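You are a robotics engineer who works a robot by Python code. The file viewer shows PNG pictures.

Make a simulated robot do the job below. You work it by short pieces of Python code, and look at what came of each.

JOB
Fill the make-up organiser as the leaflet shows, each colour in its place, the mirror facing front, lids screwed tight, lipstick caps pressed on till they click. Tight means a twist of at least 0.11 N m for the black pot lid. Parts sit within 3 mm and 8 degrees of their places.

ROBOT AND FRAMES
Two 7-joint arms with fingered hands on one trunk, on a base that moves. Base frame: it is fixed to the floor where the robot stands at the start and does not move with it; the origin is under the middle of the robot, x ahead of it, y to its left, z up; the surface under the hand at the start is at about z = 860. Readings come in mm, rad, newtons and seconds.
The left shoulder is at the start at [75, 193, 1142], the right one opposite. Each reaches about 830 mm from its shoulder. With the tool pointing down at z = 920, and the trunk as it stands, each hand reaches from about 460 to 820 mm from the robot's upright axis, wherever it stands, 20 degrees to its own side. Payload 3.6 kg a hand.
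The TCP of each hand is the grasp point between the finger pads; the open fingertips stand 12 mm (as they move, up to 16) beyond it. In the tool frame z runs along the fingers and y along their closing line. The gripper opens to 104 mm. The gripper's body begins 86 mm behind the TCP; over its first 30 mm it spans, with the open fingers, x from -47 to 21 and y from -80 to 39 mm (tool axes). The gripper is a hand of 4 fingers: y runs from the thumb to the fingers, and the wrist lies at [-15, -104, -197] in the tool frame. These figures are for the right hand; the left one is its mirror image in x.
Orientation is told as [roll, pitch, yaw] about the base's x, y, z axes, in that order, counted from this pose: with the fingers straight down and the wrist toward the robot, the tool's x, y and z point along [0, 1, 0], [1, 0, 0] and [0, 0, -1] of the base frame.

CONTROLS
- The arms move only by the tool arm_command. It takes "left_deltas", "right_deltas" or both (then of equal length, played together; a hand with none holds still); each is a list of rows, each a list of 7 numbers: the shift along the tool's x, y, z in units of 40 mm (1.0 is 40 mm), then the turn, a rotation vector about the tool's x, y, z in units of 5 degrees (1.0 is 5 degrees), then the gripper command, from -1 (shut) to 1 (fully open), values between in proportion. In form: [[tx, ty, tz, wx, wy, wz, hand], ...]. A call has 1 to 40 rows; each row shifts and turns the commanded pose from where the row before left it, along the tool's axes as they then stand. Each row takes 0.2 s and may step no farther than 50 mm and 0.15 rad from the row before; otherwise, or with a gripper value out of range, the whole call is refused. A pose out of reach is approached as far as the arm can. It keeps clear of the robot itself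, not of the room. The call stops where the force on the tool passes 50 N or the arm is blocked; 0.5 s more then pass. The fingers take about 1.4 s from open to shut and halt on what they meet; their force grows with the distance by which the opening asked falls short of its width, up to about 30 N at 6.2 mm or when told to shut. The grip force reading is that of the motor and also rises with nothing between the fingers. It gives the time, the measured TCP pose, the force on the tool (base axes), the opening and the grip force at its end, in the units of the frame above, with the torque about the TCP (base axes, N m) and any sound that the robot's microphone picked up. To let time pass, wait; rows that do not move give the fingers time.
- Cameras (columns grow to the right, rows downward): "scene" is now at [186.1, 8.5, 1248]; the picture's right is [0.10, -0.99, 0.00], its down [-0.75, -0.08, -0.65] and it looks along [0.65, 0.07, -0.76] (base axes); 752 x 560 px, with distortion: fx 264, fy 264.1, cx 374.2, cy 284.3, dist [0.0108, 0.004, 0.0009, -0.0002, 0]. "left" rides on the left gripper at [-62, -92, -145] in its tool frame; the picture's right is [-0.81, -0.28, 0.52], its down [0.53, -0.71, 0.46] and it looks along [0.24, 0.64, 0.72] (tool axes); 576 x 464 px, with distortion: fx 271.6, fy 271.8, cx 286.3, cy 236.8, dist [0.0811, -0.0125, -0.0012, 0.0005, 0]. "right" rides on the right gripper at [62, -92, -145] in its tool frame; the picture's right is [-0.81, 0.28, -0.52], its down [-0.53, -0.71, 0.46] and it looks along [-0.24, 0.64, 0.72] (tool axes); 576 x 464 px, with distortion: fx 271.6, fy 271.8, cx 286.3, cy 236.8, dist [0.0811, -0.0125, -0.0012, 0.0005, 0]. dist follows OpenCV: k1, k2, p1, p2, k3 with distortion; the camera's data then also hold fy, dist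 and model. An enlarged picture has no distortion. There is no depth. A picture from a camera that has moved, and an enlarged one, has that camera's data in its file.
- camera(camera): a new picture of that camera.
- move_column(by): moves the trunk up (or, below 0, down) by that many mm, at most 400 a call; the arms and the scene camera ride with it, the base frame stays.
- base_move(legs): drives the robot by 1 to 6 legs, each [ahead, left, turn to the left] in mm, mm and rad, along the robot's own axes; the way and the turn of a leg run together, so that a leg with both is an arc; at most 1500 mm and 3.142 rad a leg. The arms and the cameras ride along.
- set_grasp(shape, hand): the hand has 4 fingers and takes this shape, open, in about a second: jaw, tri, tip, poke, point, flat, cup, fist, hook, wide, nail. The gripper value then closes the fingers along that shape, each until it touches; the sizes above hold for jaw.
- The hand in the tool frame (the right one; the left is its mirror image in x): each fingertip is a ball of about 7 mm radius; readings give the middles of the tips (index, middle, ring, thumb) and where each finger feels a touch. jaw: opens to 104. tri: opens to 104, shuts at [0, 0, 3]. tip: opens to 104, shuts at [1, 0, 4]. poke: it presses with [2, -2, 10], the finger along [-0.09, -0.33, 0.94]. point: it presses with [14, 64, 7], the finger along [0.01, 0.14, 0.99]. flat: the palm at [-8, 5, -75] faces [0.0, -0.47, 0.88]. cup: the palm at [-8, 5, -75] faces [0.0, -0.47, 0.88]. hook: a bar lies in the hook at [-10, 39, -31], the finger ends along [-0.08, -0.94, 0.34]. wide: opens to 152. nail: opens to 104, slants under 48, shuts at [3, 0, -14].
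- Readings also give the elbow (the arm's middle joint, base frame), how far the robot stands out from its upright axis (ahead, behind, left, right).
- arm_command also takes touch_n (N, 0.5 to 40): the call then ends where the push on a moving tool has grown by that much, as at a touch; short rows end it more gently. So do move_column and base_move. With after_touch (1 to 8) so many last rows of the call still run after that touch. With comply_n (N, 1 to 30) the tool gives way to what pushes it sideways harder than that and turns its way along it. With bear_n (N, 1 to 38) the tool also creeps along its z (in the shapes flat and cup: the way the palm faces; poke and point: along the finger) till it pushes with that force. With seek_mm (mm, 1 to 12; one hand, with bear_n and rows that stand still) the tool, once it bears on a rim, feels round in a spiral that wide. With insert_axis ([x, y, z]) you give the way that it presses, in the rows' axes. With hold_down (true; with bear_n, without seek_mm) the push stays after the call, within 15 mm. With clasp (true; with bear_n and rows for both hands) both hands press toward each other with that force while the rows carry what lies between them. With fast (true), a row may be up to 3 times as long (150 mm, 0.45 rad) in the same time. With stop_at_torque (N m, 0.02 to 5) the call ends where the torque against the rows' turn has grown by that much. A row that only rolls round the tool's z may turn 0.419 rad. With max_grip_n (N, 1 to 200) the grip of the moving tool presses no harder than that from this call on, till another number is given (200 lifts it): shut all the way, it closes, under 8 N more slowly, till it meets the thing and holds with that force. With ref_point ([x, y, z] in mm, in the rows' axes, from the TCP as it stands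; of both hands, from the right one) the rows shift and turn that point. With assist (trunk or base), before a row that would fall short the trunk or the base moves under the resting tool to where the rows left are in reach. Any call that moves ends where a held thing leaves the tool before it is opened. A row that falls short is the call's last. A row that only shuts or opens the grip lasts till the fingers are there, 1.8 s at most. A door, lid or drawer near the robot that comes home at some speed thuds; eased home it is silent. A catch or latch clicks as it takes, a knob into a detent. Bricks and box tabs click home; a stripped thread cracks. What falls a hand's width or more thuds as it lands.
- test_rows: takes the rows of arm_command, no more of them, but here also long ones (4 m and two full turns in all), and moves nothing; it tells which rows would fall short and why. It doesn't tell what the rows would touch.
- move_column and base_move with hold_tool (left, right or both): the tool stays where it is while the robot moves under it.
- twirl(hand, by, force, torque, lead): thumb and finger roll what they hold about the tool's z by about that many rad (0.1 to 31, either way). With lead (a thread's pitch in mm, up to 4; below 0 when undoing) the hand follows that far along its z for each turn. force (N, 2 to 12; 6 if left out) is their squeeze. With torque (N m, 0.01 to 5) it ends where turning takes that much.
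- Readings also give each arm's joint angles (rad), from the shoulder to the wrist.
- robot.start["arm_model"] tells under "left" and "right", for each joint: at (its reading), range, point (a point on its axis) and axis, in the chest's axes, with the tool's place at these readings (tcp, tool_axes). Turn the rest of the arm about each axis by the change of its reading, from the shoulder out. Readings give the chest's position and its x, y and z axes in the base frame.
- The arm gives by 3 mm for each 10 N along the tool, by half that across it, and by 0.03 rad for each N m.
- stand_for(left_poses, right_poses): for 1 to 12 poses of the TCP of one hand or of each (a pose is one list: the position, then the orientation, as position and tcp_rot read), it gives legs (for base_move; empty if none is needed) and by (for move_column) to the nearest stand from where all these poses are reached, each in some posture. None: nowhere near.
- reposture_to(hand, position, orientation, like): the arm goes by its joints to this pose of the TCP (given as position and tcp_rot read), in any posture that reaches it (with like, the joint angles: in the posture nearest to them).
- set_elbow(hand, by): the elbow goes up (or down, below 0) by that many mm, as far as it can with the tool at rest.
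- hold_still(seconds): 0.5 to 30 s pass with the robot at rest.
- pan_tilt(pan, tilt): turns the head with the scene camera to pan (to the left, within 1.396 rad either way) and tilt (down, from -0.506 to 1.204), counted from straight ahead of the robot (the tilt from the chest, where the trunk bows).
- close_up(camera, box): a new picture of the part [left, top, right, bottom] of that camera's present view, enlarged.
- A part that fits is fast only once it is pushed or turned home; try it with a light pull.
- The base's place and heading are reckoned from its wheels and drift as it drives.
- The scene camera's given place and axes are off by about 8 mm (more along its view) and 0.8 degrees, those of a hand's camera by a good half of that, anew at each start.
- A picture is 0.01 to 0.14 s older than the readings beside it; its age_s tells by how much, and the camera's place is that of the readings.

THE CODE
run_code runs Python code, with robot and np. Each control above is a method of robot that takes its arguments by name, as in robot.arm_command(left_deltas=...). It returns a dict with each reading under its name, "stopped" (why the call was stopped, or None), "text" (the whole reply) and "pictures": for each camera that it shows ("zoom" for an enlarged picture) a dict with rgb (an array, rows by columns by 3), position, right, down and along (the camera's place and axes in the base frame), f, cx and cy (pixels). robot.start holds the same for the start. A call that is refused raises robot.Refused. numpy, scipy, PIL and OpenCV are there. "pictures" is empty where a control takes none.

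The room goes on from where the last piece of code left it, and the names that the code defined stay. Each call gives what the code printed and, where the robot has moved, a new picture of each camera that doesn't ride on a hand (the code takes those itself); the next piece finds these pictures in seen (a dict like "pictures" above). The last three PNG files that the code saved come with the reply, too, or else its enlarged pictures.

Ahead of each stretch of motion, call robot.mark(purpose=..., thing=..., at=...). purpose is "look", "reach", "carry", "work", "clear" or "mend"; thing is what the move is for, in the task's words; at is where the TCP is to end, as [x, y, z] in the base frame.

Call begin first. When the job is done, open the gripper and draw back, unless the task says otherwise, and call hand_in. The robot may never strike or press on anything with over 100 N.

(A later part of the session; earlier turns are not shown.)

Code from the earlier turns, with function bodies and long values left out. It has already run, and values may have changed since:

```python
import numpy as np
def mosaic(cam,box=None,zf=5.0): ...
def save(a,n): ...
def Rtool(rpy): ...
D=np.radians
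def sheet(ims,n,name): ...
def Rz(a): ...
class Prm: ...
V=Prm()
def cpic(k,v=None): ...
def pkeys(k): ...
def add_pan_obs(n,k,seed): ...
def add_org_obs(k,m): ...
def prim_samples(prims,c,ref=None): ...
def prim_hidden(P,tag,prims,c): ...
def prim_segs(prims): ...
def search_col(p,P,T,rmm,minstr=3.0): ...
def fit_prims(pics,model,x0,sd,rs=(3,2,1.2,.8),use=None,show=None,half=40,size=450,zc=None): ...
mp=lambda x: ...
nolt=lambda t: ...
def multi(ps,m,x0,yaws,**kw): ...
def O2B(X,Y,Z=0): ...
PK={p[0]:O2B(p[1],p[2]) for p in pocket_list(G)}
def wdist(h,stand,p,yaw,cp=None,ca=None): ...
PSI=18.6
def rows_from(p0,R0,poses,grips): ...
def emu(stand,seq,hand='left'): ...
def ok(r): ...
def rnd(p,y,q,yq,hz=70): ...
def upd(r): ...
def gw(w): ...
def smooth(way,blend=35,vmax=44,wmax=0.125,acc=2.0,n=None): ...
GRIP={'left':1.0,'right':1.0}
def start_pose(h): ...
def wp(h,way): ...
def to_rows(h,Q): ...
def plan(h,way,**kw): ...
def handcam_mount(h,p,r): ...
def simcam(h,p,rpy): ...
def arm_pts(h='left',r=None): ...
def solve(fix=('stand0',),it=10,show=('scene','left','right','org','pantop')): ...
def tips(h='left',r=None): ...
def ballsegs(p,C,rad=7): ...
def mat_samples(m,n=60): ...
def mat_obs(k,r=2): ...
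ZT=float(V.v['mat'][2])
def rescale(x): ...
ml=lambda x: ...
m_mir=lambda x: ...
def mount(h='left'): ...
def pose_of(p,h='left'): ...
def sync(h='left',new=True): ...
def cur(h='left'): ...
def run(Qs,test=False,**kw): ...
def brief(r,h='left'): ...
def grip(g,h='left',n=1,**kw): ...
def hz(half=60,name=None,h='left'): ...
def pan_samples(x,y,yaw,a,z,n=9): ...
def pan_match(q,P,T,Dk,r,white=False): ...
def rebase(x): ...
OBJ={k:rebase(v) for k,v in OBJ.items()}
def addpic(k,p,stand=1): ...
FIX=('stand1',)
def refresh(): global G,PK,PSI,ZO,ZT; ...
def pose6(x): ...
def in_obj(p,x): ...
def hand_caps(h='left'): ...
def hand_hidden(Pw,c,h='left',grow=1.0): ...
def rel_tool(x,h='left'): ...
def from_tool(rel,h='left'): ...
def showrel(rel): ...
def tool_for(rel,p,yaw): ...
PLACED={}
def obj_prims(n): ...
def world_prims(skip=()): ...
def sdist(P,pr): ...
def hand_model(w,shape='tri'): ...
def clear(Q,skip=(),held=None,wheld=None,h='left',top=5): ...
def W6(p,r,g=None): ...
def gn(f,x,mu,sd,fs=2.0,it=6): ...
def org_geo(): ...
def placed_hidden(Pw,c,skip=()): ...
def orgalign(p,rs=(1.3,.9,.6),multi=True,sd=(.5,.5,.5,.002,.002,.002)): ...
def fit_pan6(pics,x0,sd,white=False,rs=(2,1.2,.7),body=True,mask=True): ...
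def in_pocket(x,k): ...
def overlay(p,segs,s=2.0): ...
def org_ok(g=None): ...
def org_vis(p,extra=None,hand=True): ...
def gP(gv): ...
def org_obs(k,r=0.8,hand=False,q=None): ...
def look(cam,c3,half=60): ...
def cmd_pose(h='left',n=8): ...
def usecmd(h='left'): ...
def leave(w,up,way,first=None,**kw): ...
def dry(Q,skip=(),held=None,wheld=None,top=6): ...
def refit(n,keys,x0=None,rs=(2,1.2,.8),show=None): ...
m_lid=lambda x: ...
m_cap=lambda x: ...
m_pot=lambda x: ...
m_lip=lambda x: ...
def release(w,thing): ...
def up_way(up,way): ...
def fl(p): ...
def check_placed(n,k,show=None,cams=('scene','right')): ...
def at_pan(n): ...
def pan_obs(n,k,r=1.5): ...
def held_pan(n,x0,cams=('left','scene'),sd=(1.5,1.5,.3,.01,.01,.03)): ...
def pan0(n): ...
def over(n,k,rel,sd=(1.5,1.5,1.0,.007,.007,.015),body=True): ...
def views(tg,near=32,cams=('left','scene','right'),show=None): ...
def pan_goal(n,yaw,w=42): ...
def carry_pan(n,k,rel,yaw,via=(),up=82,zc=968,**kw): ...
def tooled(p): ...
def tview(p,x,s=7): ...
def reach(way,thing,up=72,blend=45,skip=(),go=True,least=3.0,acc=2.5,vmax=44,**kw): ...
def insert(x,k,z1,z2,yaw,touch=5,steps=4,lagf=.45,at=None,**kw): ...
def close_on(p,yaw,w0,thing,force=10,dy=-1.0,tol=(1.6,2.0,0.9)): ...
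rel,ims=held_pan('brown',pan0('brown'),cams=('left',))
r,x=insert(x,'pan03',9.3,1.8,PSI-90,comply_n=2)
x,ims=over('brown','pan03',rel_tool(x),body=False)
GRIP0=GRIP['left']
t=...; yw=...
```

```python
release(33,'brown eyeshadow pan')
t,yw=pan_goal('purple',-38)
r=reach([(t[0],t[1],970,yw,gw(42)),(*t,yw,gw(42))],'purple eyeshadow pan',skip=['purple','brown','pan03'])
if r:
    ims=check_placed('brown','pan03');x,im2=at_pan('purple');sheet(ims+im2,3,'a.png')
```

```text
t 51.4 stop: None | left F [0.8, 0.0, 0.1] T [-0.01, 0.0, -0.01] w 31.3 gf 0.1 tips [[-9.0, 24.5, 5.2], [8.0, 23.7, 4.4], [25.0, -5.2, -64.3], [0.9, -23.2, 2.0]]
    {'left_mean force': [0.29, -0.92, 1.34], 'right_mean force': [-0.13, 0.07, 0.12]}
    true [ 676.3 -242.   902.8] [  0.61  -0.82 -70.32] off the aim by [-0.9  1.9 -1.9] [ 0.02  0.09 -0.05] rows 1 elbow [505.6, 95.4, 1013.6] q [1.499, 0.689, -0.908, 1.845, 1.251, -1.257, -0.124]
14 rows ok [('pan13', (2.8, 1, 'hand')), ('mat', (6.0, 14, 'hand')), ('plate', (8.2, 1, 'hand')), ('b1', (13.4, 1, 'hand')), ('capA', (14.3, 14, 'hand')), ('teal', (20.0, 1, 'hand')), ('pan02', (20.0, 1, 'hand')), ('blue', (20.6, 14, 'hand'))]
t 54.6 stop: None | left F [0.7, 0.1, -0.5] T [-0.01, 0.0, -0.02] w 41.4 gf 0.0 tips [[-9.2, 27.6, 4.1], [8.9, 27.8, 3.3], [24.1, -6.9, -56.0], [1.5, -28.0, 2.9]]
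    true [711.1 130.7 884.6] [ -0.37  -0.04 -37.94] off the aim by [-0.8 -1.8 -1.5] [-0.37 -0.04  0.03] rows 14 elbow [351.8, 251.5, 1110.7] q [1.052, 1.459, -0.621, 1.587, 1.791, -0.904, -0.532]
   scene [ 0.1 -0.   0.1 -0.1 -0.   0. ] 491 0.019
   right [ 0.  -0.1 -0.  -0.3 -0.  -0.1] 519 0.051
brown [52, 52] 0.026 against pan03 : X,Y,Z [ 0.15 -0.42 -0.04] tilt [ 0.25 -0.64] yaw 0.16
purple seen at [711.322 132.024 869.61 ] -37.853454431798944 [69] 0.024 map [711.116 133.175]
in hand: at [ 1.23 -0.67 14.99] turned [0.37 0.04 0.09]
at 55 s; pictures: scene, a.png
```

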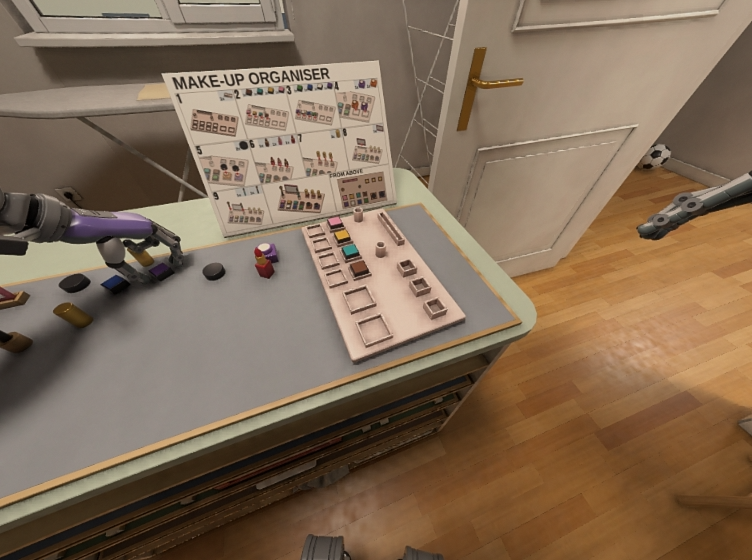

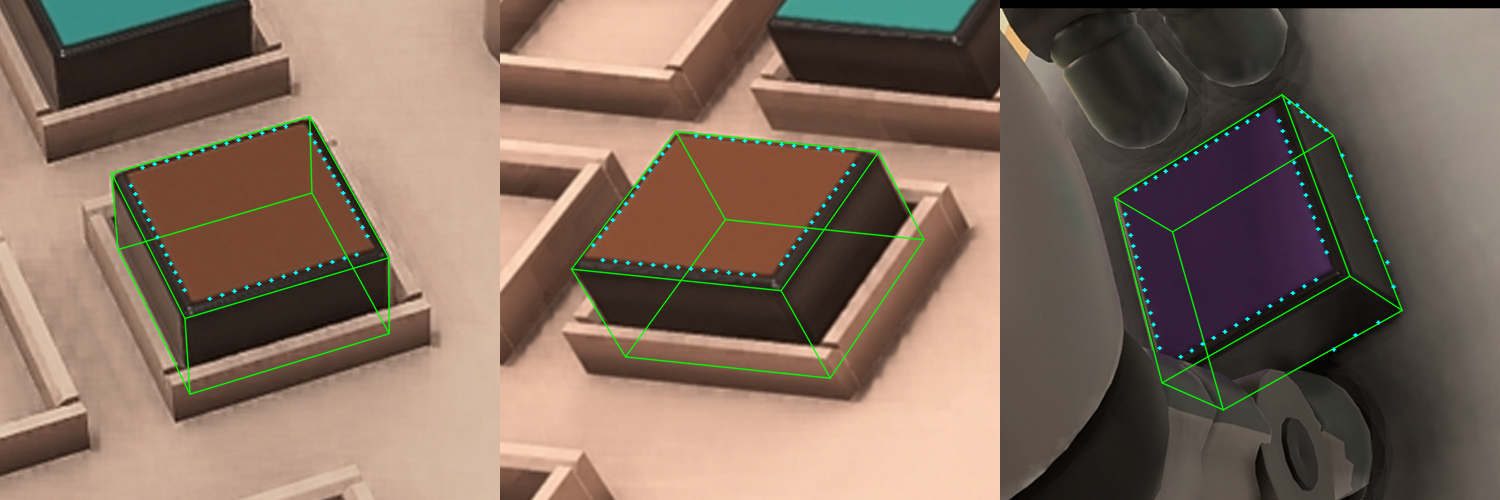

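```python
r=close_on([*x[:2],ZT+16.5],np.degrees(x[5]),35,'purple eyeshadow pan')
rel,ims=held_pan('purple',pan0('purple'))
r=carry_pan('purple','pan10',rel,PSI,up=84,zc=970)
if r:
    x,im2=over('purple','pan10',rel);sheet(im2,3,'a.png')
```

```text
t 56.1 stop: None | left F [-0.6, -0.5, 0.2] T [0.01, 0.01, 0.01] w 25.3 gf 9.9 tips [[-8.2, 19.3, 4.0], [9.1, 18.3, 3.6], [26.4, -6.3, -57.2], [0.7, -20.8, 2.7]]
    {'left_touch': [[-7.7, 13.6, 3.7], [8.6, 12.3, 4.4], None, [0.4, -15.2, 3.4]]}
    true [712.2 132.3 887.4] [  0.05   0.27 -37.43] off the aim by [0.1 0.9 1.3] [0.05 0.27 0.42] rows 2 elbow [352.2, 251.9, 1111.1] q [1.056, 1.464, -0.621, 1.595, 1.775, -0.906, -0.511]
held [36, 71] 0.145 in hand: at [ 0.64 -2.05 18.06] turned [-0.18 -0.09  0.53]
13 rows ok [('mat', (2.9, 1, 'hand')), ('pan00', (10.9, 13, 'hand')), ('pink', (12.1, 13, 'hand')), ('plate', (13.5, 13, 'hand')), ('capA', (14.6, 1, 'hand')), ('pan11', (16.6, 13, 'hand')), ('blue', (25.2, 1, 'hand')), ('pan01', (26.2, 13, 'hand'))]
t 59.2 stop: None | left F [-0.1, -0.1, -0.4] T [-0.01, -0.03, 0.0] w 25.1 gf 10.2 tips [[-7.9, 19.3, 2.8], [8.3, 17.2, 3.4], [24.8, -4.9, -65.0], [-1.1, -19.3, 3.0]]
    {'left_touch': [[-8.7, 13.6, 2.8], [8.5, 13.0, 4.2], None, [-0.2, -13.8, 3.1]]}
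    true [ 805.  -149.2  916.7] [ 0.25 -0.13 18.16] off the aim by [-2.2  0.9  1.6] [ 0.07 -0.22 -0.22] rows 13 elbow [532.3, 52.2, 1026.4] q [1.618, 0.545, -0.949, 1.588, 0.515, -1.702, 1.178]
   left [ 0.6  0.6 -0.  -0.   0.2 -0.3] (60, 60) 0.026
   scene [ 0.2  0.   0.1 -0.1 -0.1  0.2] 361 0.026
   right [ 0.1  0.1  0.   0.2 -0.   0.1] 384 0.048
[52, 24, 50] 0.129 in hand: at [-0.06 -0.93 17.39] turned [-0.24  0.29  1.38]
against pan10 : X,Y,Z [ 0.62 -0.86 13.8 ] tilt [0.   0.15] yaw 0.63
at 59 s; pictures: scene, a.png
```

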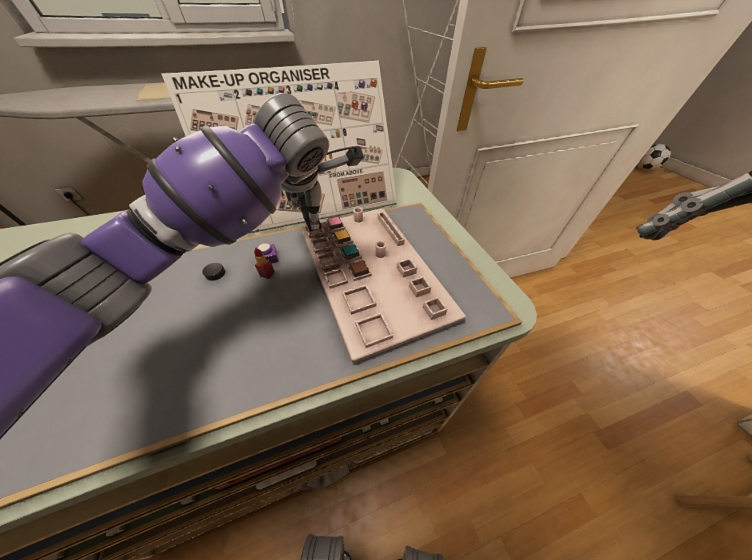

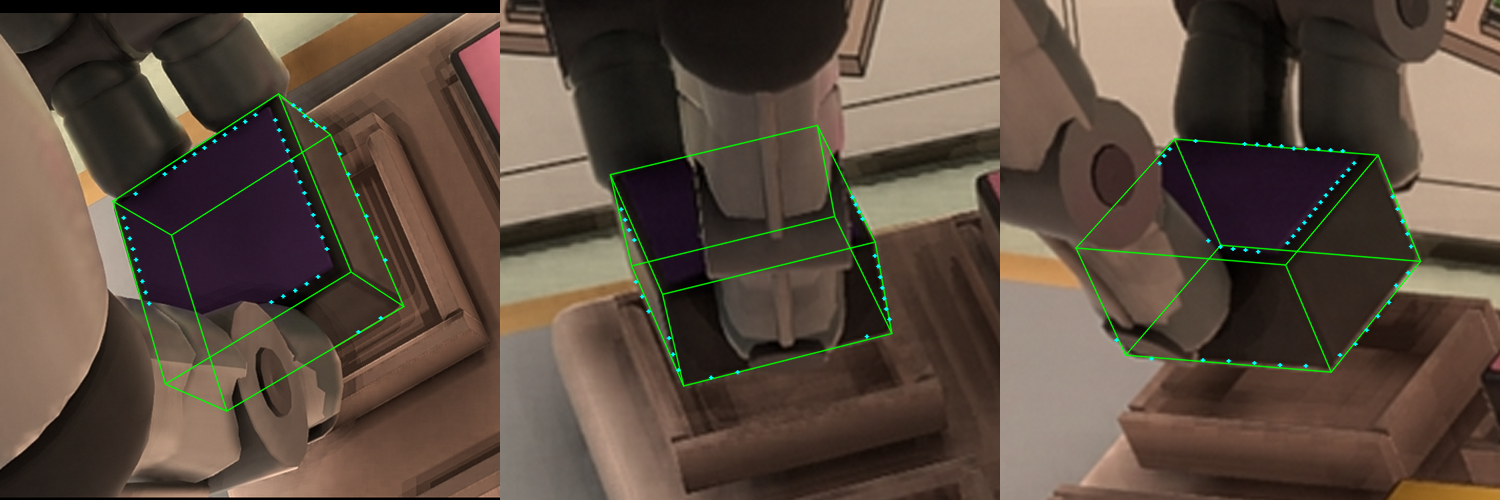

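```python
robot.mark(purpose='carry',thing='purple eyeshadow pan',at=fl(PK['pan10']+[0,0,18]))
r,x=insert(x,'pan10',10,1.3,PSI,comply_n=2)
x,ims=over('purple','pan10',rel_tool(x),body=False);sheet(ims,3,'a.png')
GRIP0=GRIP['left'];GRIP['left']=gw(33);PLACED['purple']=[*PK['pan10'][:2],D(PSI),ZO]
t,yw=pan_goal('white',14)
wayW=[(600,205,1030,16,gw(42)),(t[0],t[1],1025,yw,gw(42)),(*t,yw,gw(42))]
reach(wayW,'',skip=['purple','white','pan10'],go=False,blend=60)
GRIP['left']=GRIP0
```

```text
t 60.7 stop: stopped in row 4 (left hand): the force on the tool changed by as much as was asked; the commanded pose now lies on the row's line, as far along as the tool got | left F [0.9, -1.0, -0.6] T [-0.01, -0.04, 0.0] w 25.3 gf 10.1 tips [[-7.9, 19.3, 2.8], [8.3, 17.2, 3.4], [24.8, -4.9, -65.0], [-1.1, -19.3, 3.0]]
    {'left_touch': [[-7.6, 13.4, 2.8], [8.5, 13.8, 4.1], None, [-1.1, -13.8, 3.6]], 'stopped in row 4 (left hand)': "the force on the tool changed by as much as was asked; the commanded pose now lies on the row's line, as far along as the tool got"}
    true [ 804.  -150.1  907.3] [ 0.06 -0.27 17.56] off the aim by [-0.7 -1.4  3.1] [-0.19  0.01  0.02] rows 4 elbow [530.2, 53.1, 1025.9] q [1.597, 0.548, -0.951, 1.592, 0.503, -1.677, 1.178]
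against pan10 : X,Y,Z [ 1.83 -0.22  4.39] tilt [-0.19  0.02] yaw 0.02
lag [-1.2  1.1  1.1] -> [-0.5 -0.2  0.8]
   left [ 0.2  0.   1.  -0.  -0.9 -0.6] (52, 52) 0.031
   scene [ 0.1 -0.   0.  -0.  -0.2  0.1] 363 0.027
   right [ 0.   0.   0.  -0.   0.   0.1] 365 0.041
[34, 0, 26] 0.056 in hand: at [ 0.21  0.52 17.67] turned [-0.32  0.01  1.65]
against pan10 : X,Y,Z [ 0.37 -0.46  4.12] tilt [-0.27 -0.26] yaw 0.29
23 rows ok [('mat', (6.0, 23, 'hand')), ('pan11', (8.4, 1, 'hand')), ('plate', (12.5, 1, 'hand')), ('pan00', (17.0, 1, 'hand')), ('pink', (18.1, 1, 'hand')), ('pan01', (26.1, 1, 'hand')), ('yellow', (27.7, 1, 'hand')), ('brushT', (29.1, 16, 'hand'))]
NOT MOVED
at 61 s; pictures: scene, a.png
```

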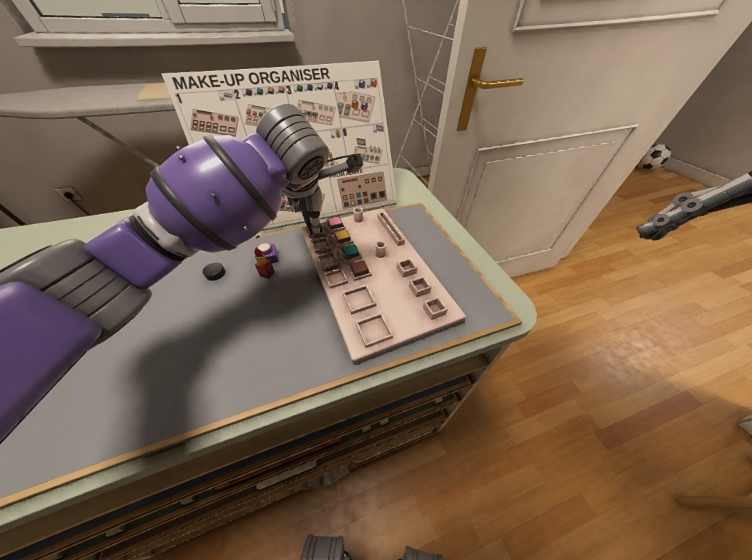

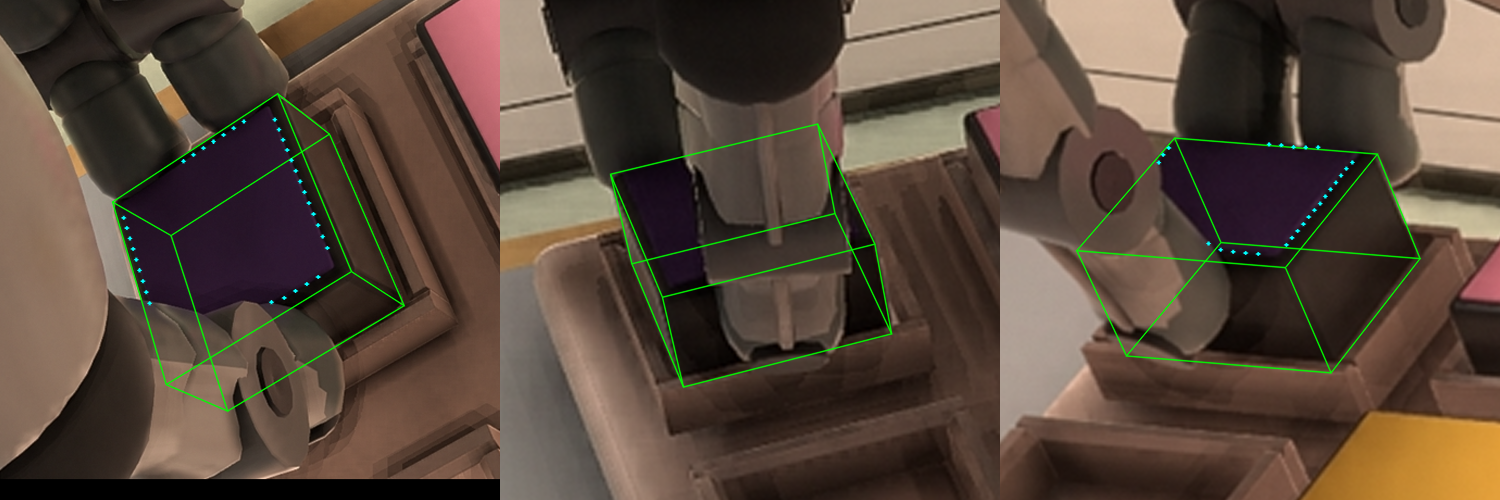

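```python
def lower(dz,dxy=(0,0),n=2,**kw):
    s=start_pose('left');Q=np.tile(s,(n,1));d=Rz(V.v['org'][3])@[dxy[0],dxy[1],0]
    for i in range(n): Q[i,:3]+=d+[0,0,-dz*(i+1)/n]
    return run({'left':Q},**kw)
lower(2.6,(-.6,.4))
release(33,'purple eyeshadow pan')
r=reach(wayW,'white eyeshadow pan',skip=['purple','white','pan10'],blend=60)
if r:
    ims=check_placed('purple','pan10');x,im2=at_pan('white');sheet(ims+im2,3,'a.png')
    save(robot.camera(camera='left')['pictures']['left']['rgb'],'b.png')
```

```text
t 61.4 stop: None | left F [-2.3, -0.2, 0.1] T [0.01, 0.04, -0.01] w 25.1 gf 9.5 tips [[-7.9, 19.3, 2.8], [8.3, 17.2, 3.4], [24.8, -4.9, -65.0], [-1.1, -19.3, 3.0]]
    {'left_touch': [[-7.5, 13.9, 3.0], [7.6, 12.9, 4.6], None, [-1.1, -15.0, 3.0]]}
    true [ 805.1 -150.5  903.6] [ 0.1  -0.27 17.62] off the aim by [ 0.4 -0.2 -1.1] [ 0.04 -0.    0.06] rows 2 elbow [529.0, 51.2, 1024.6] q [1.595, 0.545, -0.953, 1.58, 0.499, -1.669, 1.176]
t 62.7 stop: None | left F [0.2, -0.6, -0.7] T [0.01, -0.03, -0.01] w 32.3 gf 0.1 tips [[-7.8, 22.9, 2.8], [7.4, 24.0, 4.4], [24.7, -7.1, -59.1], [-0.4, -24.2, 2.7]]
    {'left_mean force': [-0.48, -0.04, 0.26], 'right_mean force': [-0.01, -0.11, 0.15]}
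    true [ 805.8 -150.4  903.6] [ 0.07 -0.33 17.63] off the aim by [0.7 0.1 0.1] [-0.03 -0.06  0.02] rows 1 elbow [529.0, 51.2, 1024.6] q [1.595, 0.545, -0.953, 1.58, 0.499, -1.669, 1.176]
23 rows ok [('mat', (6.0, 23, 'hand')), ('pan11', (6.8, 1, 'hand')), ('plate', (10.1, 1, 'hand')), ('pan00', (15.9, 1, 'hand')), ('pink', (17.9, 1, 'hand')), ('pan01', (25.2, 1, 'hand')), ('yellow', (27.0, 1, 'hand')), ('brushT', (29.1, 16, 'hand'))]
t 67.6 stop: None | left F [0.0, 0.6, -0.9] T [-0.02, -0.01, 0.04] w 39.3 gf 0.1 tips [[-8.7, 26.6, 5.1], [8.2, 28.9, 4.1], [24.9, -6.6, -55.4], [0.1, -27.9, 3.2]]
    true [458.4 458.8 884.1] [-0.12  0.06 14.18] off the aim by [-0.7 -0.9 -2. ] [-0.12  0.06  0.14] rows 23 elbow [148.5, 252.3, 1147.6] q [2.021, 2.171, -1.77, 1.349, 2.037, -0.759, -0.613]
   scene [ 0.1 -0.   0.1 -0.   0.   0.1] 400 0.019
   right [ 0.1  0.  -0.1 -0.2 -0.1 -0.1] 426 0.048
purple [52, 52] 0.032 against pan10 : X,Y,Z [-0.38 -0.33  0.05] tilt [ 0.17 -0.36] yaw 0.07
white seen at [457.871 459.51  869.762] 14.112665609522326 [61] 0.045 map [458.125 459.437]
in hand: at [ 0.84 -0.3  14.35] turned [ 0.12 -0.06 -0.07]
at 68 s; pictures: scene, a.png, b.png
```

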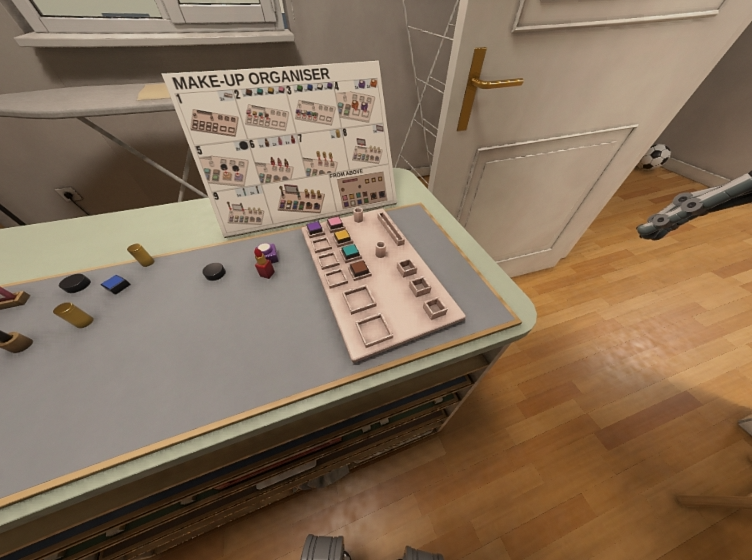

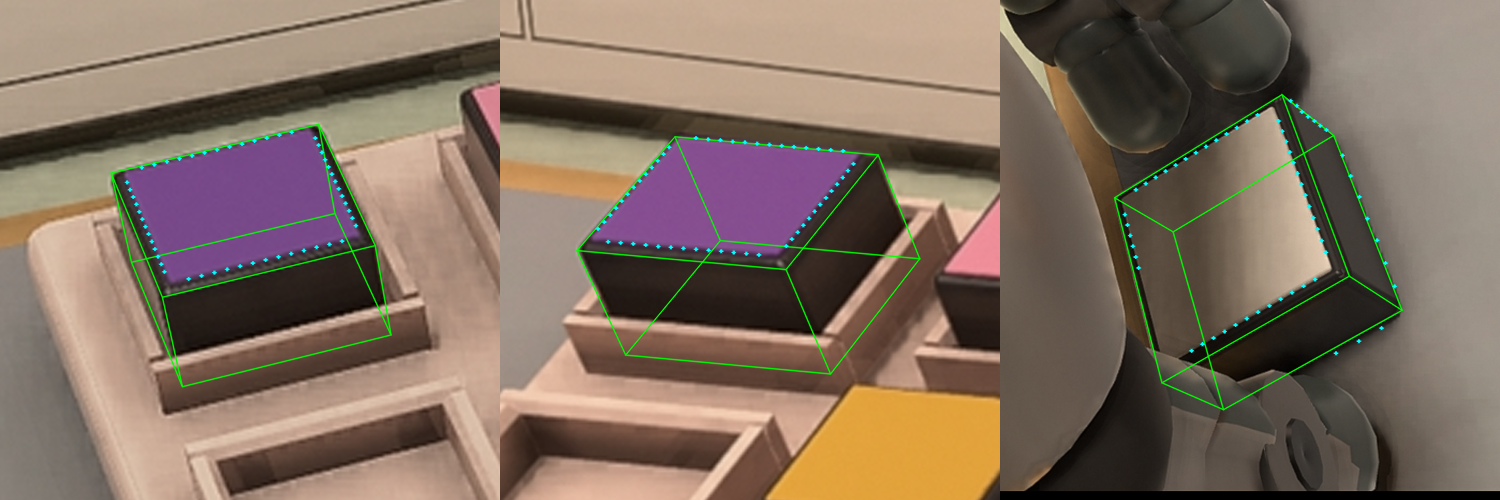

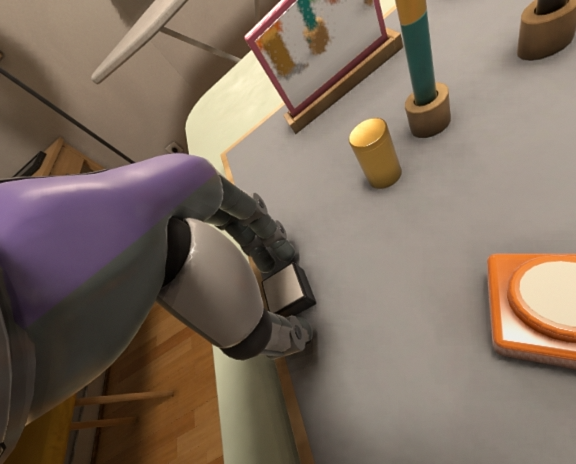

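```python
L8=addpic('L8',mosaic('left',[190,0,576,400],3.5));print(pan_obs('white','L8'),mat_obs('L8',2));solve(fix=FIX,it=3,show=('left','org','mat','jL8'));refresh()
r=close_on([*x[:2],ZT+15.8],np.degrees(x[5]),35,'white eyeshadow pan')
rel,ims=held_pan('white',pan0('white'),cams=('left',))
p,r6=tool_for(rel,PK['pan11']+[0,0,12],PSI)
r=reach([(600,205,1032,16),W6([p[0],p[1],975],r6),W6(p,r6)],'white eyeshadow pan',up=142,blend=[60,60,40],skip=['white','pan11'],held=(19.5,16),wheld=28)
if r:
    x,im2=over('white','pan11',rel);sheet(im2,3,'a.png')
```

```text
32 26
left [ 1.498  0.864  4.341  0.    -0.002 -0.004] +- [0.542 0.516 0.67  0.001 0.001 0.001]
org [ 687.128 -264.783  885.489    3.472] +- [0.334 0.259 0.92  0.001]
mat [612.852  16.904 869.543  -1.298 487.295 184.672] +- [0.281 0.254 0.919 0.001 0.322 0.125]
jL8 [ 0.12  -0.028  0.049 -0.    -0.    -0.   ] +- [0.329 0.362 0.365 0.001 0.001 0.001]
{}
t 68.9 stop: None | left F [0.6, -1.1, 0.2] T [0.0, 0.01, 0.02] w 22.4 gf 10.0 tips [[-10.1, 15.9, 4.2], [9.6, 17.3, 4.6], [24.9, -6.6, -55.4], [-0.1, -22.4, 2.4]]
    {'left_touch': [[-10.0, 12.9, 4.2], [8.7, 12.0, 4.5], None, [-0.2, -16.5, 3.1]]}
    true [461.3 459.  886.4] [ 0.05  0.06 14.14] off the aim by [ 2.5 -0.8  1. ] [0.05 0.06 0.03] rows 2 elbow [154.2, 252.3, 1146.0] q [2.019, 2.168, -1.765, 1.344, 2.037, -0.763, -0.613]
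held [46] 0.088 in hand: at [ 0.21 -1.6  16.51] turned [-0.27 -0.14 -2.26]
23 rows ok [('mat', (3.7, 1, 'hand')), ('purple', (9.4, 23, 'hand')), ('pan01', (10.7, 23, 'hand')), ('plate', (12.4, 23, 'hand')), ('yellow', (12.6, 23, 'hand')), ('pan10', (12.9, 23, 'hand')), ('pan12', (15.6, 23, 'hand')), ('pink', (21.9, 23, 'hand'))]
t 74.1 stop: None | left F [-0.6, 0.1, -0.9] T [-0.03, 0.0, 0.0] w 20.7 gf 9.8 tips [[-9.1, 15.8, 4.6], [9.6, 17.3, 4.6], [25.6, -3.7, -65.7], [0.5, -21.5, 2.7]]
    {'left_touch': [[-8.9, 12.0, 4.0], [8.6, 13.0, 4.3], None, [0.2, -16.0, 2.5]]}
    true [ 756.2 -166.2  914. ] [ 0.16 -0.03 20.86] off the aim by [-3.1 -0.3 -0. ] [-0.11 -0.16 -0.32] rows 23 elbow [535.6, 66.5, 1048.9] q [1.695, 0.607, -1.141, 1.773, 0.62, -1.782, 1.44]
   left [-0.4 -0.3  0.4 -0.1 -0.9 -0.6] (92, 91) 0.018
   scene [ 0.1 -0.1  0.1 -0.1 -0.1  0.1] 352 0.02
   right [ 0.   0.1  0.   0.1 -0.1  0.2] 357 0.038
[31, 32, 35] 0.095 in hand: at [ 0.63 -0.83 16.02] turned [ 0.29  0.23 -3.04]
against pan11 : X,Y,Z [ 2.21 -1.16 12.46] tilt [0.46 0.21] yaw -1.1
at 74 s; pictures: scene, a.png
```

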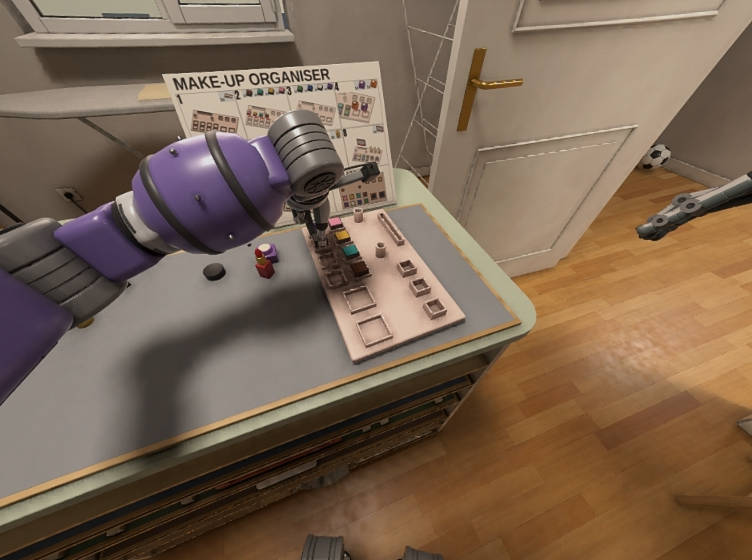

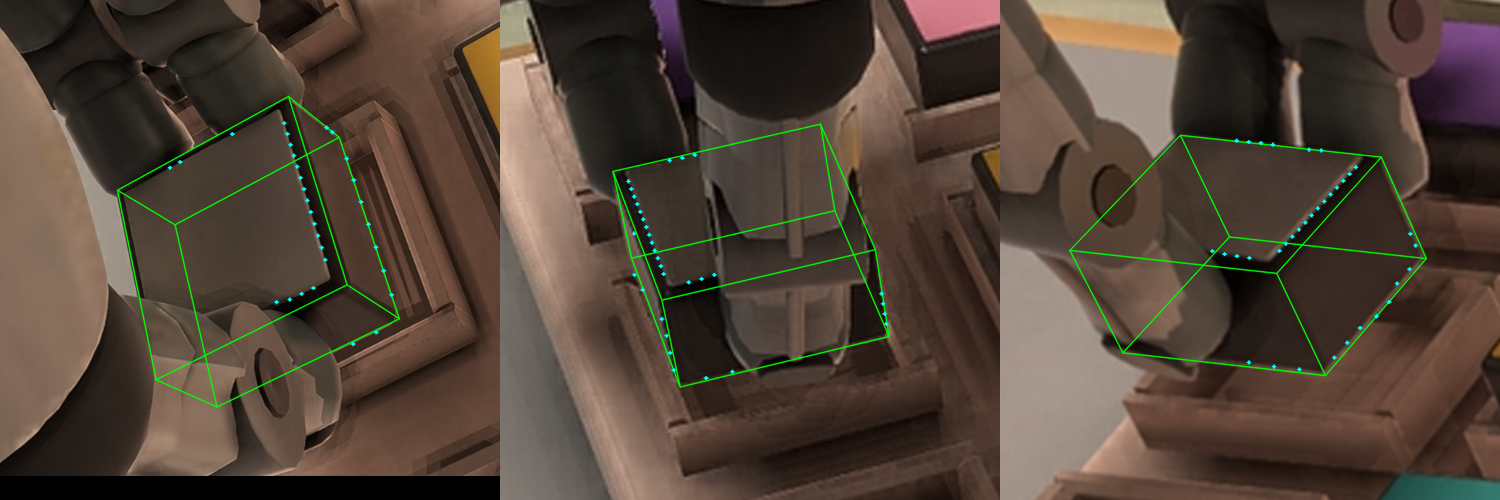

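```python
insert.__defaults__=(5,4,.5,None)
robot.mark(purpose='carry',thing='white eyeshadow pan',at=fl(PK['pan11']+[0,0,18]))
r,x=insert(x,'pan11',9.5,1.8,PSI,comply_n=2)
x,ims=over('white','pan11',rel_tool(x),body=False);sheet(ims,3,'a.png')
GRIP0=GRIP['left'];GRIP['left']=gw(32);PLACED['white']=[*PK['pan11'][:2],D(PSI),ZO]
for yaw in(-31,59):
    t,yw=pan_goal('blue',yaw)
    reach([(t[0],t[1],972,yw,gw(42)),(*t,yw,gw(42))],'',skip=['blue','white','pan11'],go=False)
GRIP['left']=GRIP0
```

```text
t 75.4 stop: None | left F [0.8, -0.6, -0.2] T [-0.03, 0.01, -0.01] w 20.7 gf 9.3 tips [[-9.1, 15.8, 4.6], [9.6, 17.3, 4.6], [25.6, -3.7, -65.7], [0.5, -21.5, 2.7]]
    {'left_touch': [[-9.6, 11.6, 3.6], [8.5, 13.0, 3.4], None, [-0.2, -16.1, 2.7]]}
    true [ 758.1 -165.2  903.8] [ 0.06 -0.15 21.89] off the aim by [0.3 0.3 0.5] [ 0.36  0.07 -0.07] rows 4 elbow [532.5, 66.1, 1044.7] q [1.677, 0.6, -1.148, 1.758, 0.599, -1.772, 1.454]
against pan11 : X,Y,Z [ 0.04 -1.4   2.32] tilt [0.36 0.09] yaw -0.06
lag [-1.2  1.4 -0. ] -> [-0.4  0.4 -0.3]
   left [ 0.3 -0.4  0.4 -0.   0.7  0.3] (74, 74) 0.019
   scene [ 0.2  0.   0.  -0.1 -0.   0.2] 349 0.021
   right [ 0.1  0.1 -0.   0.1 -0.1  0.1] 340 0.038
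[20, 17, 22] 0.047 in hand: at [-0.33 -1.15 16.27] turned [ 0.36  0.1  -2.94]
against pan11 : X,Y,Z [ 0.31 -0.43  2.07] tilt [ 0.42 -0.04] yaw 0.04
14 rows ok [('capA', (1.4, 14, 'hand')), ('purple', (3.7, 1, 'hand')), ('mat', (6.0, 14, 'hand')), ('pan10', (6.4, 1, 'hand')), ('pan12', (7.9, 1, 'hand')), ('plate', (10.2, 1, 'hand')), ('pan01', (17.7, 1, 'hand')), ('pan00', (18.1, 1, 'hand'))]
NOT MOVED
14 rows ok [('purple', (3.7, 1, 'hand')), ('mat', (6.0, 14, 'hand')), ('pan10', (6.4, 1, 'hand')), ('pan12', (7.9, 1, 'hand')), ('plate', (10.2, 1, 'hand')), ('lidB', (14.8, 14, 'hand')), ('pan01', (17.7, 1, 'hand')), ('pan00', (18.1, 1, 'hand'))]
NOT MOVED
at 75 s; pictures: scene, a.png
```

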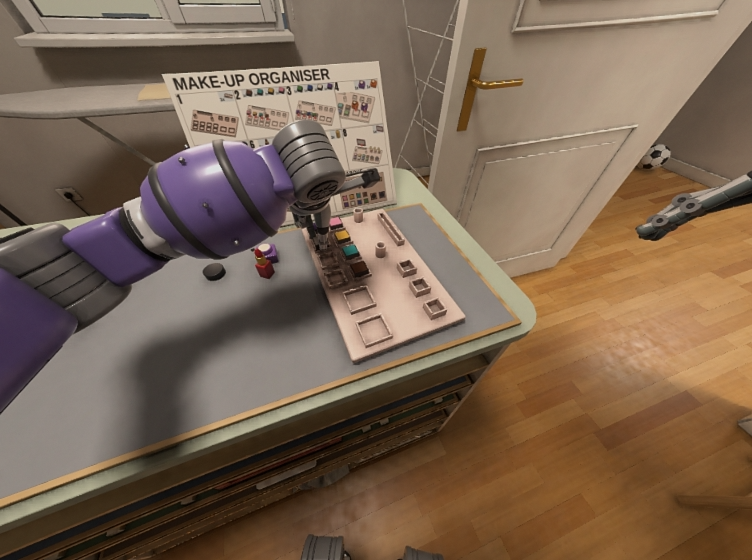

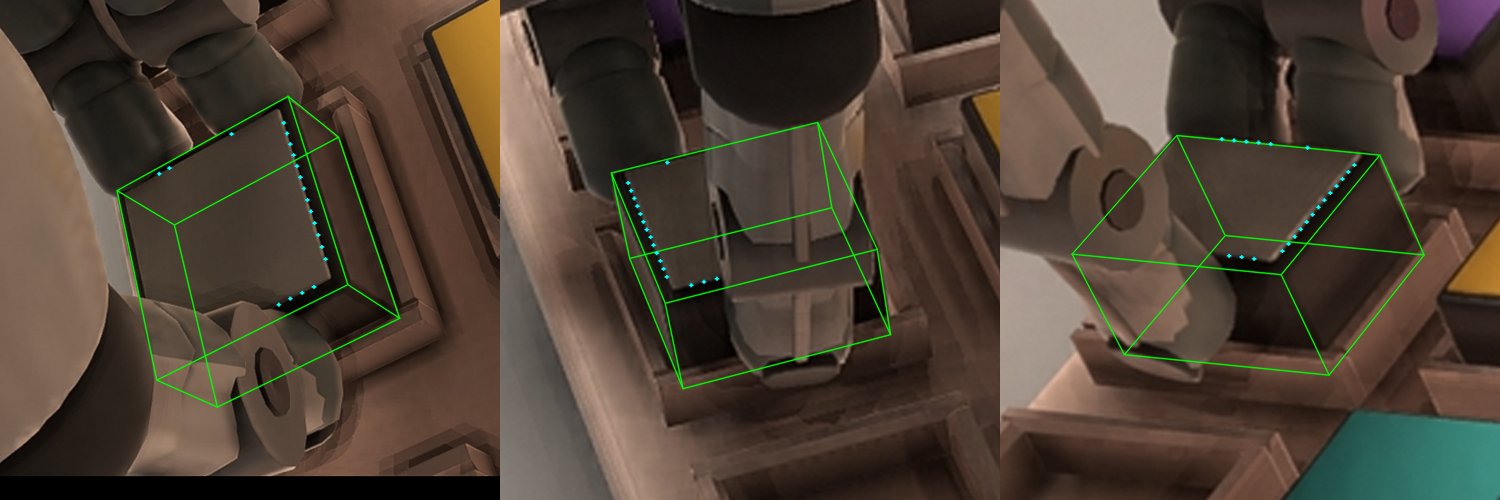

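```python
release(32,'white eyeshadow pan')
t,yw=pan_goal('blue',59)
r=reach([(t[0],t[1],972,yw,gw(42)),(*t,yw,gw(42))],'blue eyeshadow pan',skip=['blue','white','pan11'],acc=3)
if r:
    ims=check_placed('white','pan11');x,im2=at_pan('blue');sheet(ims+im2,3,'a.png')
```

```text
t 76.9 stop: None | left F [0.0, 0.2, 1.2] T [-0.03, -0.01, -0.02] w 31.5 gf 0.0 tips [[-8.9, 22.7, 4.1], [7.6, 23.1, 4.2], [24.9, -6.6, -55.9], [0.1, -24.2, 2.6]]
    {'left_mean force': [0.22, -0.26, -0.02], 'right_mean force': [-0.13, 0.12, -0.02]}
    true [ 758.  -164.9  903.9] [ 0.06 -0.14 21.93] off the aim by [-0.2  0.3  0.1] [0.   0.01 0.04] rows 1 elbow [533.1, 67.1, 1044.5] q [1.677, 0.6, -1.147, 1.758, 0.599, -1.772, 1.454]
15 rows ok [('purple', (3.5, 1, 'hand')), ('mat', (6.0, 15, 'hand')), ('pan10', (6.2, 1, 'hand')), ('pan12', (7.0, 1, 'hand')), ('plate', (9.5, 1, 'hand')), ('lidB', (14.8, 15, 'hand')), ('pan01', (17.7, 1, 'hand')), ('pan00', (18.4, 1, 'hand'))]
t 80.3 stop: None | left F [0.1, 0.7, -0.5] T [0.0, -0.02, 0.01] w 40.9 gf 0.0 tips [[-8.6, 27.6, 3.7], [7.8, 27.5, 3.9], [24.8, -6.8, -55.9], [-0.2, -29.6, 3.0]]
    true [681.6 200.2 883.8] [-0.23  0.32 59.18] off the aim by [-2.8 -0.7 -2.3] [-0.23  0.32 -0.11] rows 15 elbow [361.0, 250.5, 1120.1] q [1.384, 1.47, -1.007, 1.888, 0.819, -1.497, 1.676]
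   scene [ 0.1 -0.   0.1 -0.   0.   0.1] 403 0.018
   right [ 0.1  0.  -0.  -0.  -0.  -0. ] 422 0.049
white [52, 33] 0.053 against pan11 : X,Y,Z [ 0.32 -0.23  0.06] tilt [-0.07 -0.1 ] yaw -0.27
blue seen at [683.018 200.056 869.634] -30.839564361715322 [72] 0.026 map [683.884 200.022]
in hand: at [-1.18  0.69 14.14] turned [  0.32   0.23 -90.02]
at 80 s; pictures: scene, a.png
```

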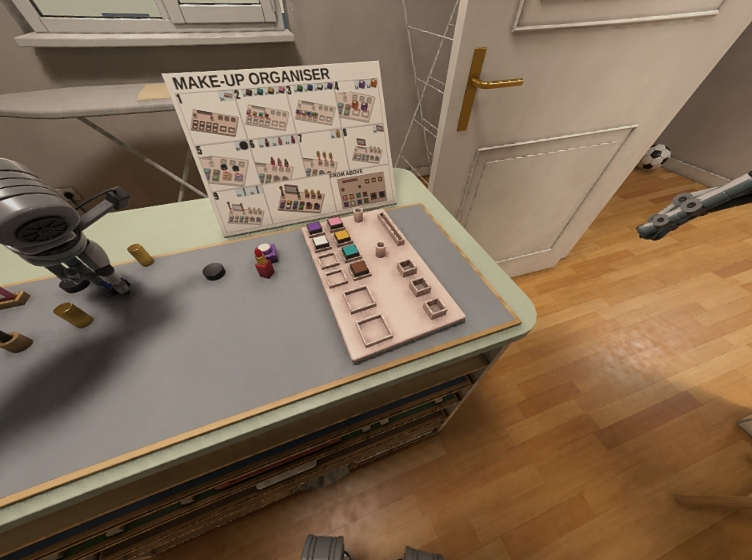

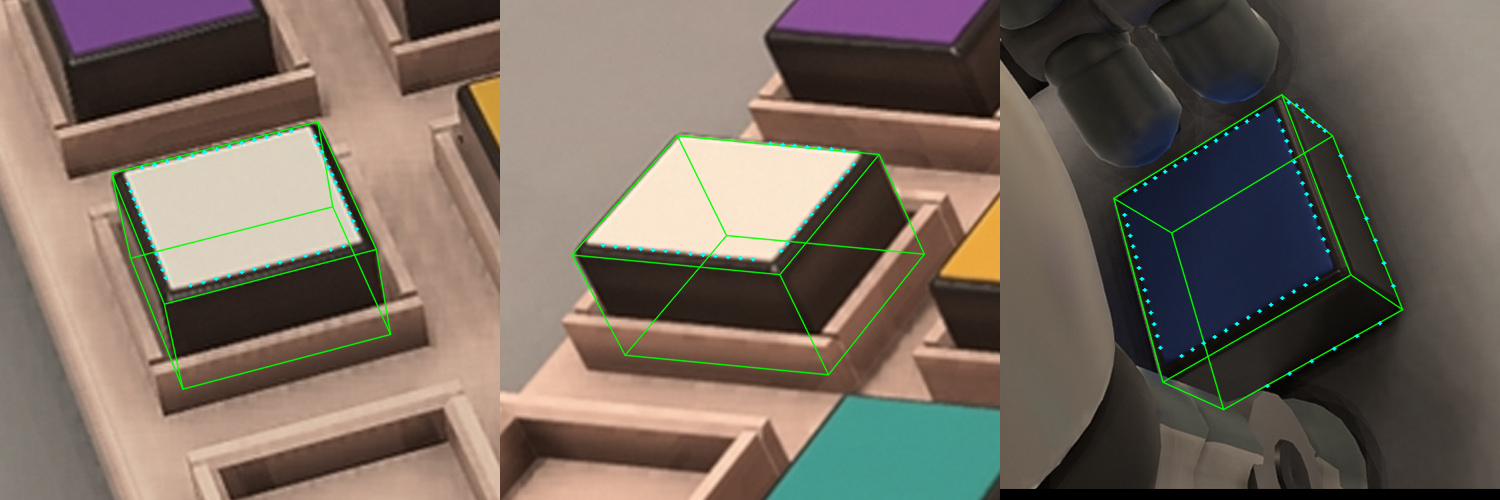

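```python
r=close_on([*x[:2],ZT+15.8],np.degrees(x[5]),35,'blue eyeshadow pan')
rel,ims=held_pan('blue',pan0('blue'),cams=('left',))
def carry_pan(n,k,rel,yaw,via=(),up=82,zc=968,blend=38,**kw):
    p,r6=tool_for(rel,PK[k]+[1.5,0,12],yaw)
    return reach(list(via)+[W6([p[0],p[1],zc],r6),W6(p,r6)],n+' eyeshadow pan',up=up,blend=blend,skip=[n,k],held=(19.5,16),wheld=28,**kw)
r=carry_pan('blue','pan12',rel,PSI,up=88,zc=974)
if r:
    x,im2=over('blue','pan12',rel);sheet(im2,3,'a.png')
```

```text
t 81.8 stop: None | left F [0.4, 1.0, 0.2] T [0.01, -0.01, -0.01] w 23.1 gf 10.1 tips [[-9.3, 18.2, 3.9], [8.6, 19.6, 5.1], [25.0, -6.9, -57.0], [-0.4, -20.0, 2.3]]
    {'left_touch': [[-9.0, 13.6, 4.1], [9.3, 13.6, 3.2], None, [-0.5, -13.8, 2.5]]}
    true [684.8 201.5 885.5] [-0.06 -0.18 59.17] off the aim by [1.2 0.6 0.2] [-0.06 -0.18  0.01] rows 2 elbow [362.3, 250.8, 1116.9] q [1.388, 1.463, -1.005, 1.883, 0.81, -1.506, 1.67]
held [51] 0.029 in hand: at [ 0.33 -0.47 15.79] turned [0.07 0.45 0.3 ]
14 rows ok [('mat', (2.6, 1, 'hand')), ('white', (9.2, 14, 'hand')), ('pan02', (9.8, 14, 'hand')), ('plate', (11.6, 14, 'hand')), ('teal', (11.9, 14, 'hand')), ('pan11', (12.5, 14, 'hand')), ('pan13', (14.9, 14, 'hand')), ('lipR', (20.4, 9, 'hand'))]
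t 85.1 stop: None | left F [-0.3, -0.1, 0.8] T [-0.06, 0.02, 0.03] w 23.0 gf 10.1 tips [[-8.1, 19.1, 3.5], [7.6, 17.6, 4.9], [25.8, -4.9, -65.3], [-1.2, -20.0, 3.0]]
    {'left_touch': [[-9.1, 14.5, 3.9], [7.4, 14.2, 3.5], None, [0.2, -14.6, 3.2]]}
    true [ 714.6 -181.1  912.1] [-0.   -0.38 19.05] off the aim by [ 2.3  1.6 -1.2] [0.07 0.06 0.43] rows 14 elbow [540.5, 79.0, 1082.5] q [1.854, 0.658, -1.379, 1.937, 0.749, -1.766, 1.653]
   left [ 0.6 -0.   0.4  0.5 -0.4 -0.4] (105, 104) 0.016
   scene [ 0.2 -0.1  0.  -0.1 -0.1  0.2] 361 0.021
   right [ 0.1  0.1  0.   0.2 -0.1  0.2] 355 0.044
[50, 19, 46] 0.097 in hand: at [-0.88 -0.12 15.61] turned [-0.53  0.97  1.15]
against pan12 : X,Y,Z [-4.46  0.91 11.03] tilt [-0.54  0.58] yaw 1.28
at 85 s; pictures: scene, a.png
```

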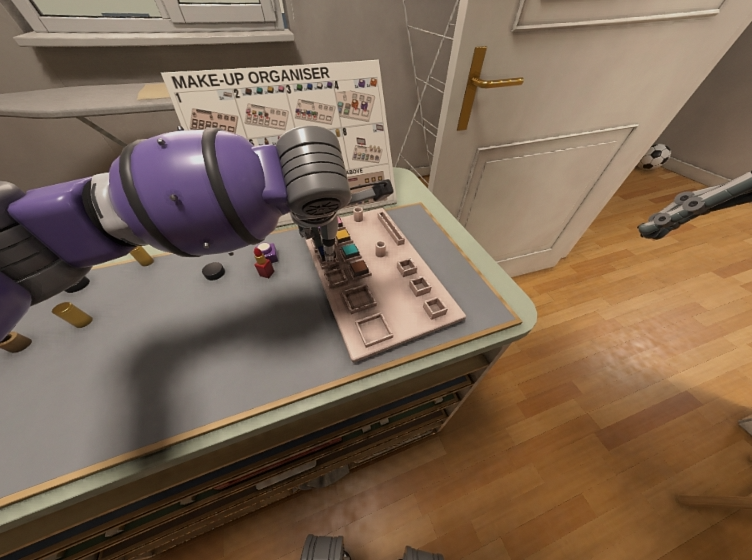

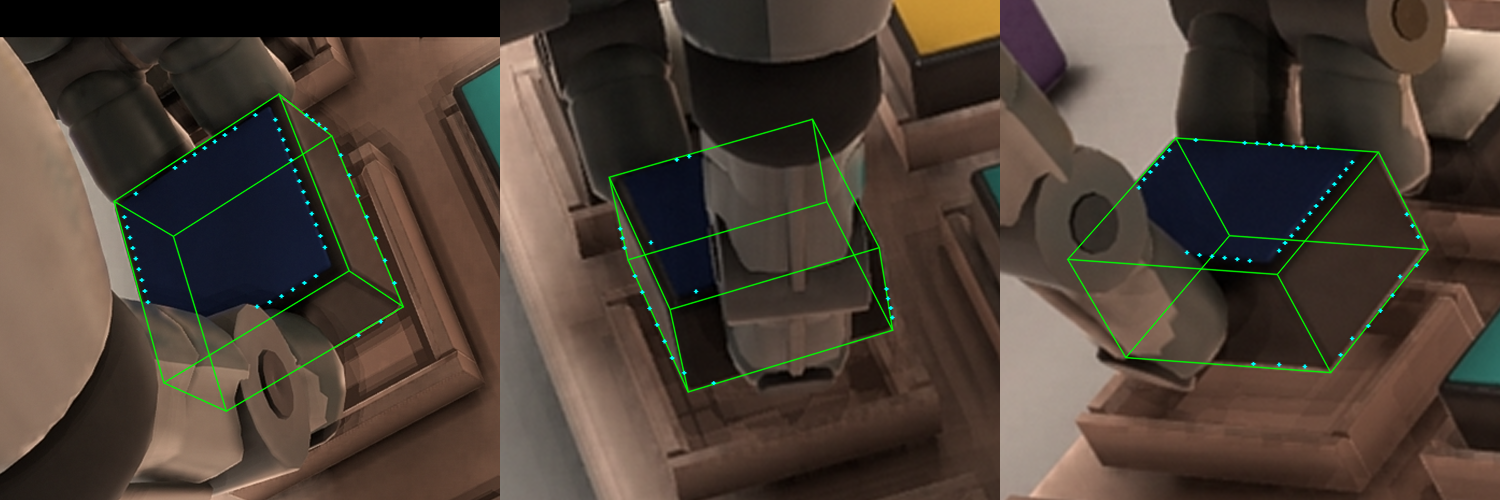

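```python
robot.mark(purpose='carry',thing='blue eyeshadow pan',at=fl(PK['pan12']+[0,0,18]))
r,x=insert(x,'pan12',10,2.0,PSI,comply_n=2,lagf=.3)
x,ims=over('blue','pan12',rel_tool(x),body=False);sheet(ims,3,'a.png')
GRIP0=GRIP['left'];GRIP['left']=gw(32);PLACED['blue']=[*PK['pan12'][:2],D(PSI),ZO]
def pan_goal(n,yaw,w=42):
    yw=np.degrees(V.v[n][2]);yw+=90*np.round((yaw-yw)/90);t=np.r_[V.v[n][:2],ZT+17.5]-Rtool([0,0,D(yw)])@[0,-1,0];return t,yw
t,yw=pan_goal('green',-37)
wayG=[(560,90,975,-25,gw(42)),(t[0],t[1],965,yw,gw(42)),(*t,yw,gw(42))]
reach(wayG,'',skip=['blue','green','pan12'],go=False,blend=[45,80,45])
GRIP['left']=GRIP0
```

```text
t 86.2 stop: None | left F [-0.2, -0.5, 1.7] T [0.02, -0.02, 0.0] w 22.5 gf 10.2 tips [[-9.3, 18.9, 4.6], [8.7, 17.7, 4.6], [24.9, -4.1, -64.9], [-1.2, -20.0, 3.0]]
    {'left_touch': [[-8.8, 14.3, 3.7], [8.9, 13.8, 5.4], None, [-0.1, -14.0, 3.1]]}
    true [ 710.8 -182.1  903.7] [ 0.44 -1.17 17.53] off the aim by [ 0.8 -0.9  0.6] [-0.11 -0.21 -0.23] rows 4 elbow [534.8, 77.2, 1078.6] q [1.836, 0.663, -1.395, 1.96, 0.721, -1.758, 1.651]
against pan12 : X,Y,Z [-0.74  0.57  2.6 ] tilt [-0.11 -0.21] yaw -0.23
lag [ 0.3  1.6 -0.7] -> [ 0.7 -0.6  0.8]
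   left [ 0.   0.4  0.3 -1.8 -0.5 -0.5] (88, 87) 0.02
   scene [ 0.1 -0.   0.  -0.1 -0.1  0.2] 344 0.02
   right [ 0.1  0.1  0.1  0.1 -0.1  0.2] 341 0.047
[38, 12, 38] 0.057 in hand: at [-0.02 -0.67 15.67] turned [-0.57  1.1   1.35]
against pan12 : X,Y,Z [-0.22 -0.31  2.53] tilt [-0.16 -0.08] yaw -0.02
17 rows ok [('white', (4.1, 1, 'hand')), ('pan13', (6.1, 1, 'hand')), ('pan11', (6.6, 1, 'hand')), ('mat', (7.0, 17, 'hand')), ('plate', (8.6, 1, 'hand')), ('pan02', (16.1, 1, 'hand')), ('pan01', (17.4, 1, 'hand')), ('teal', (18.4, 1, 'hand'))]
NOT MOVED
at 86 s; pictures: scene, a.png
```

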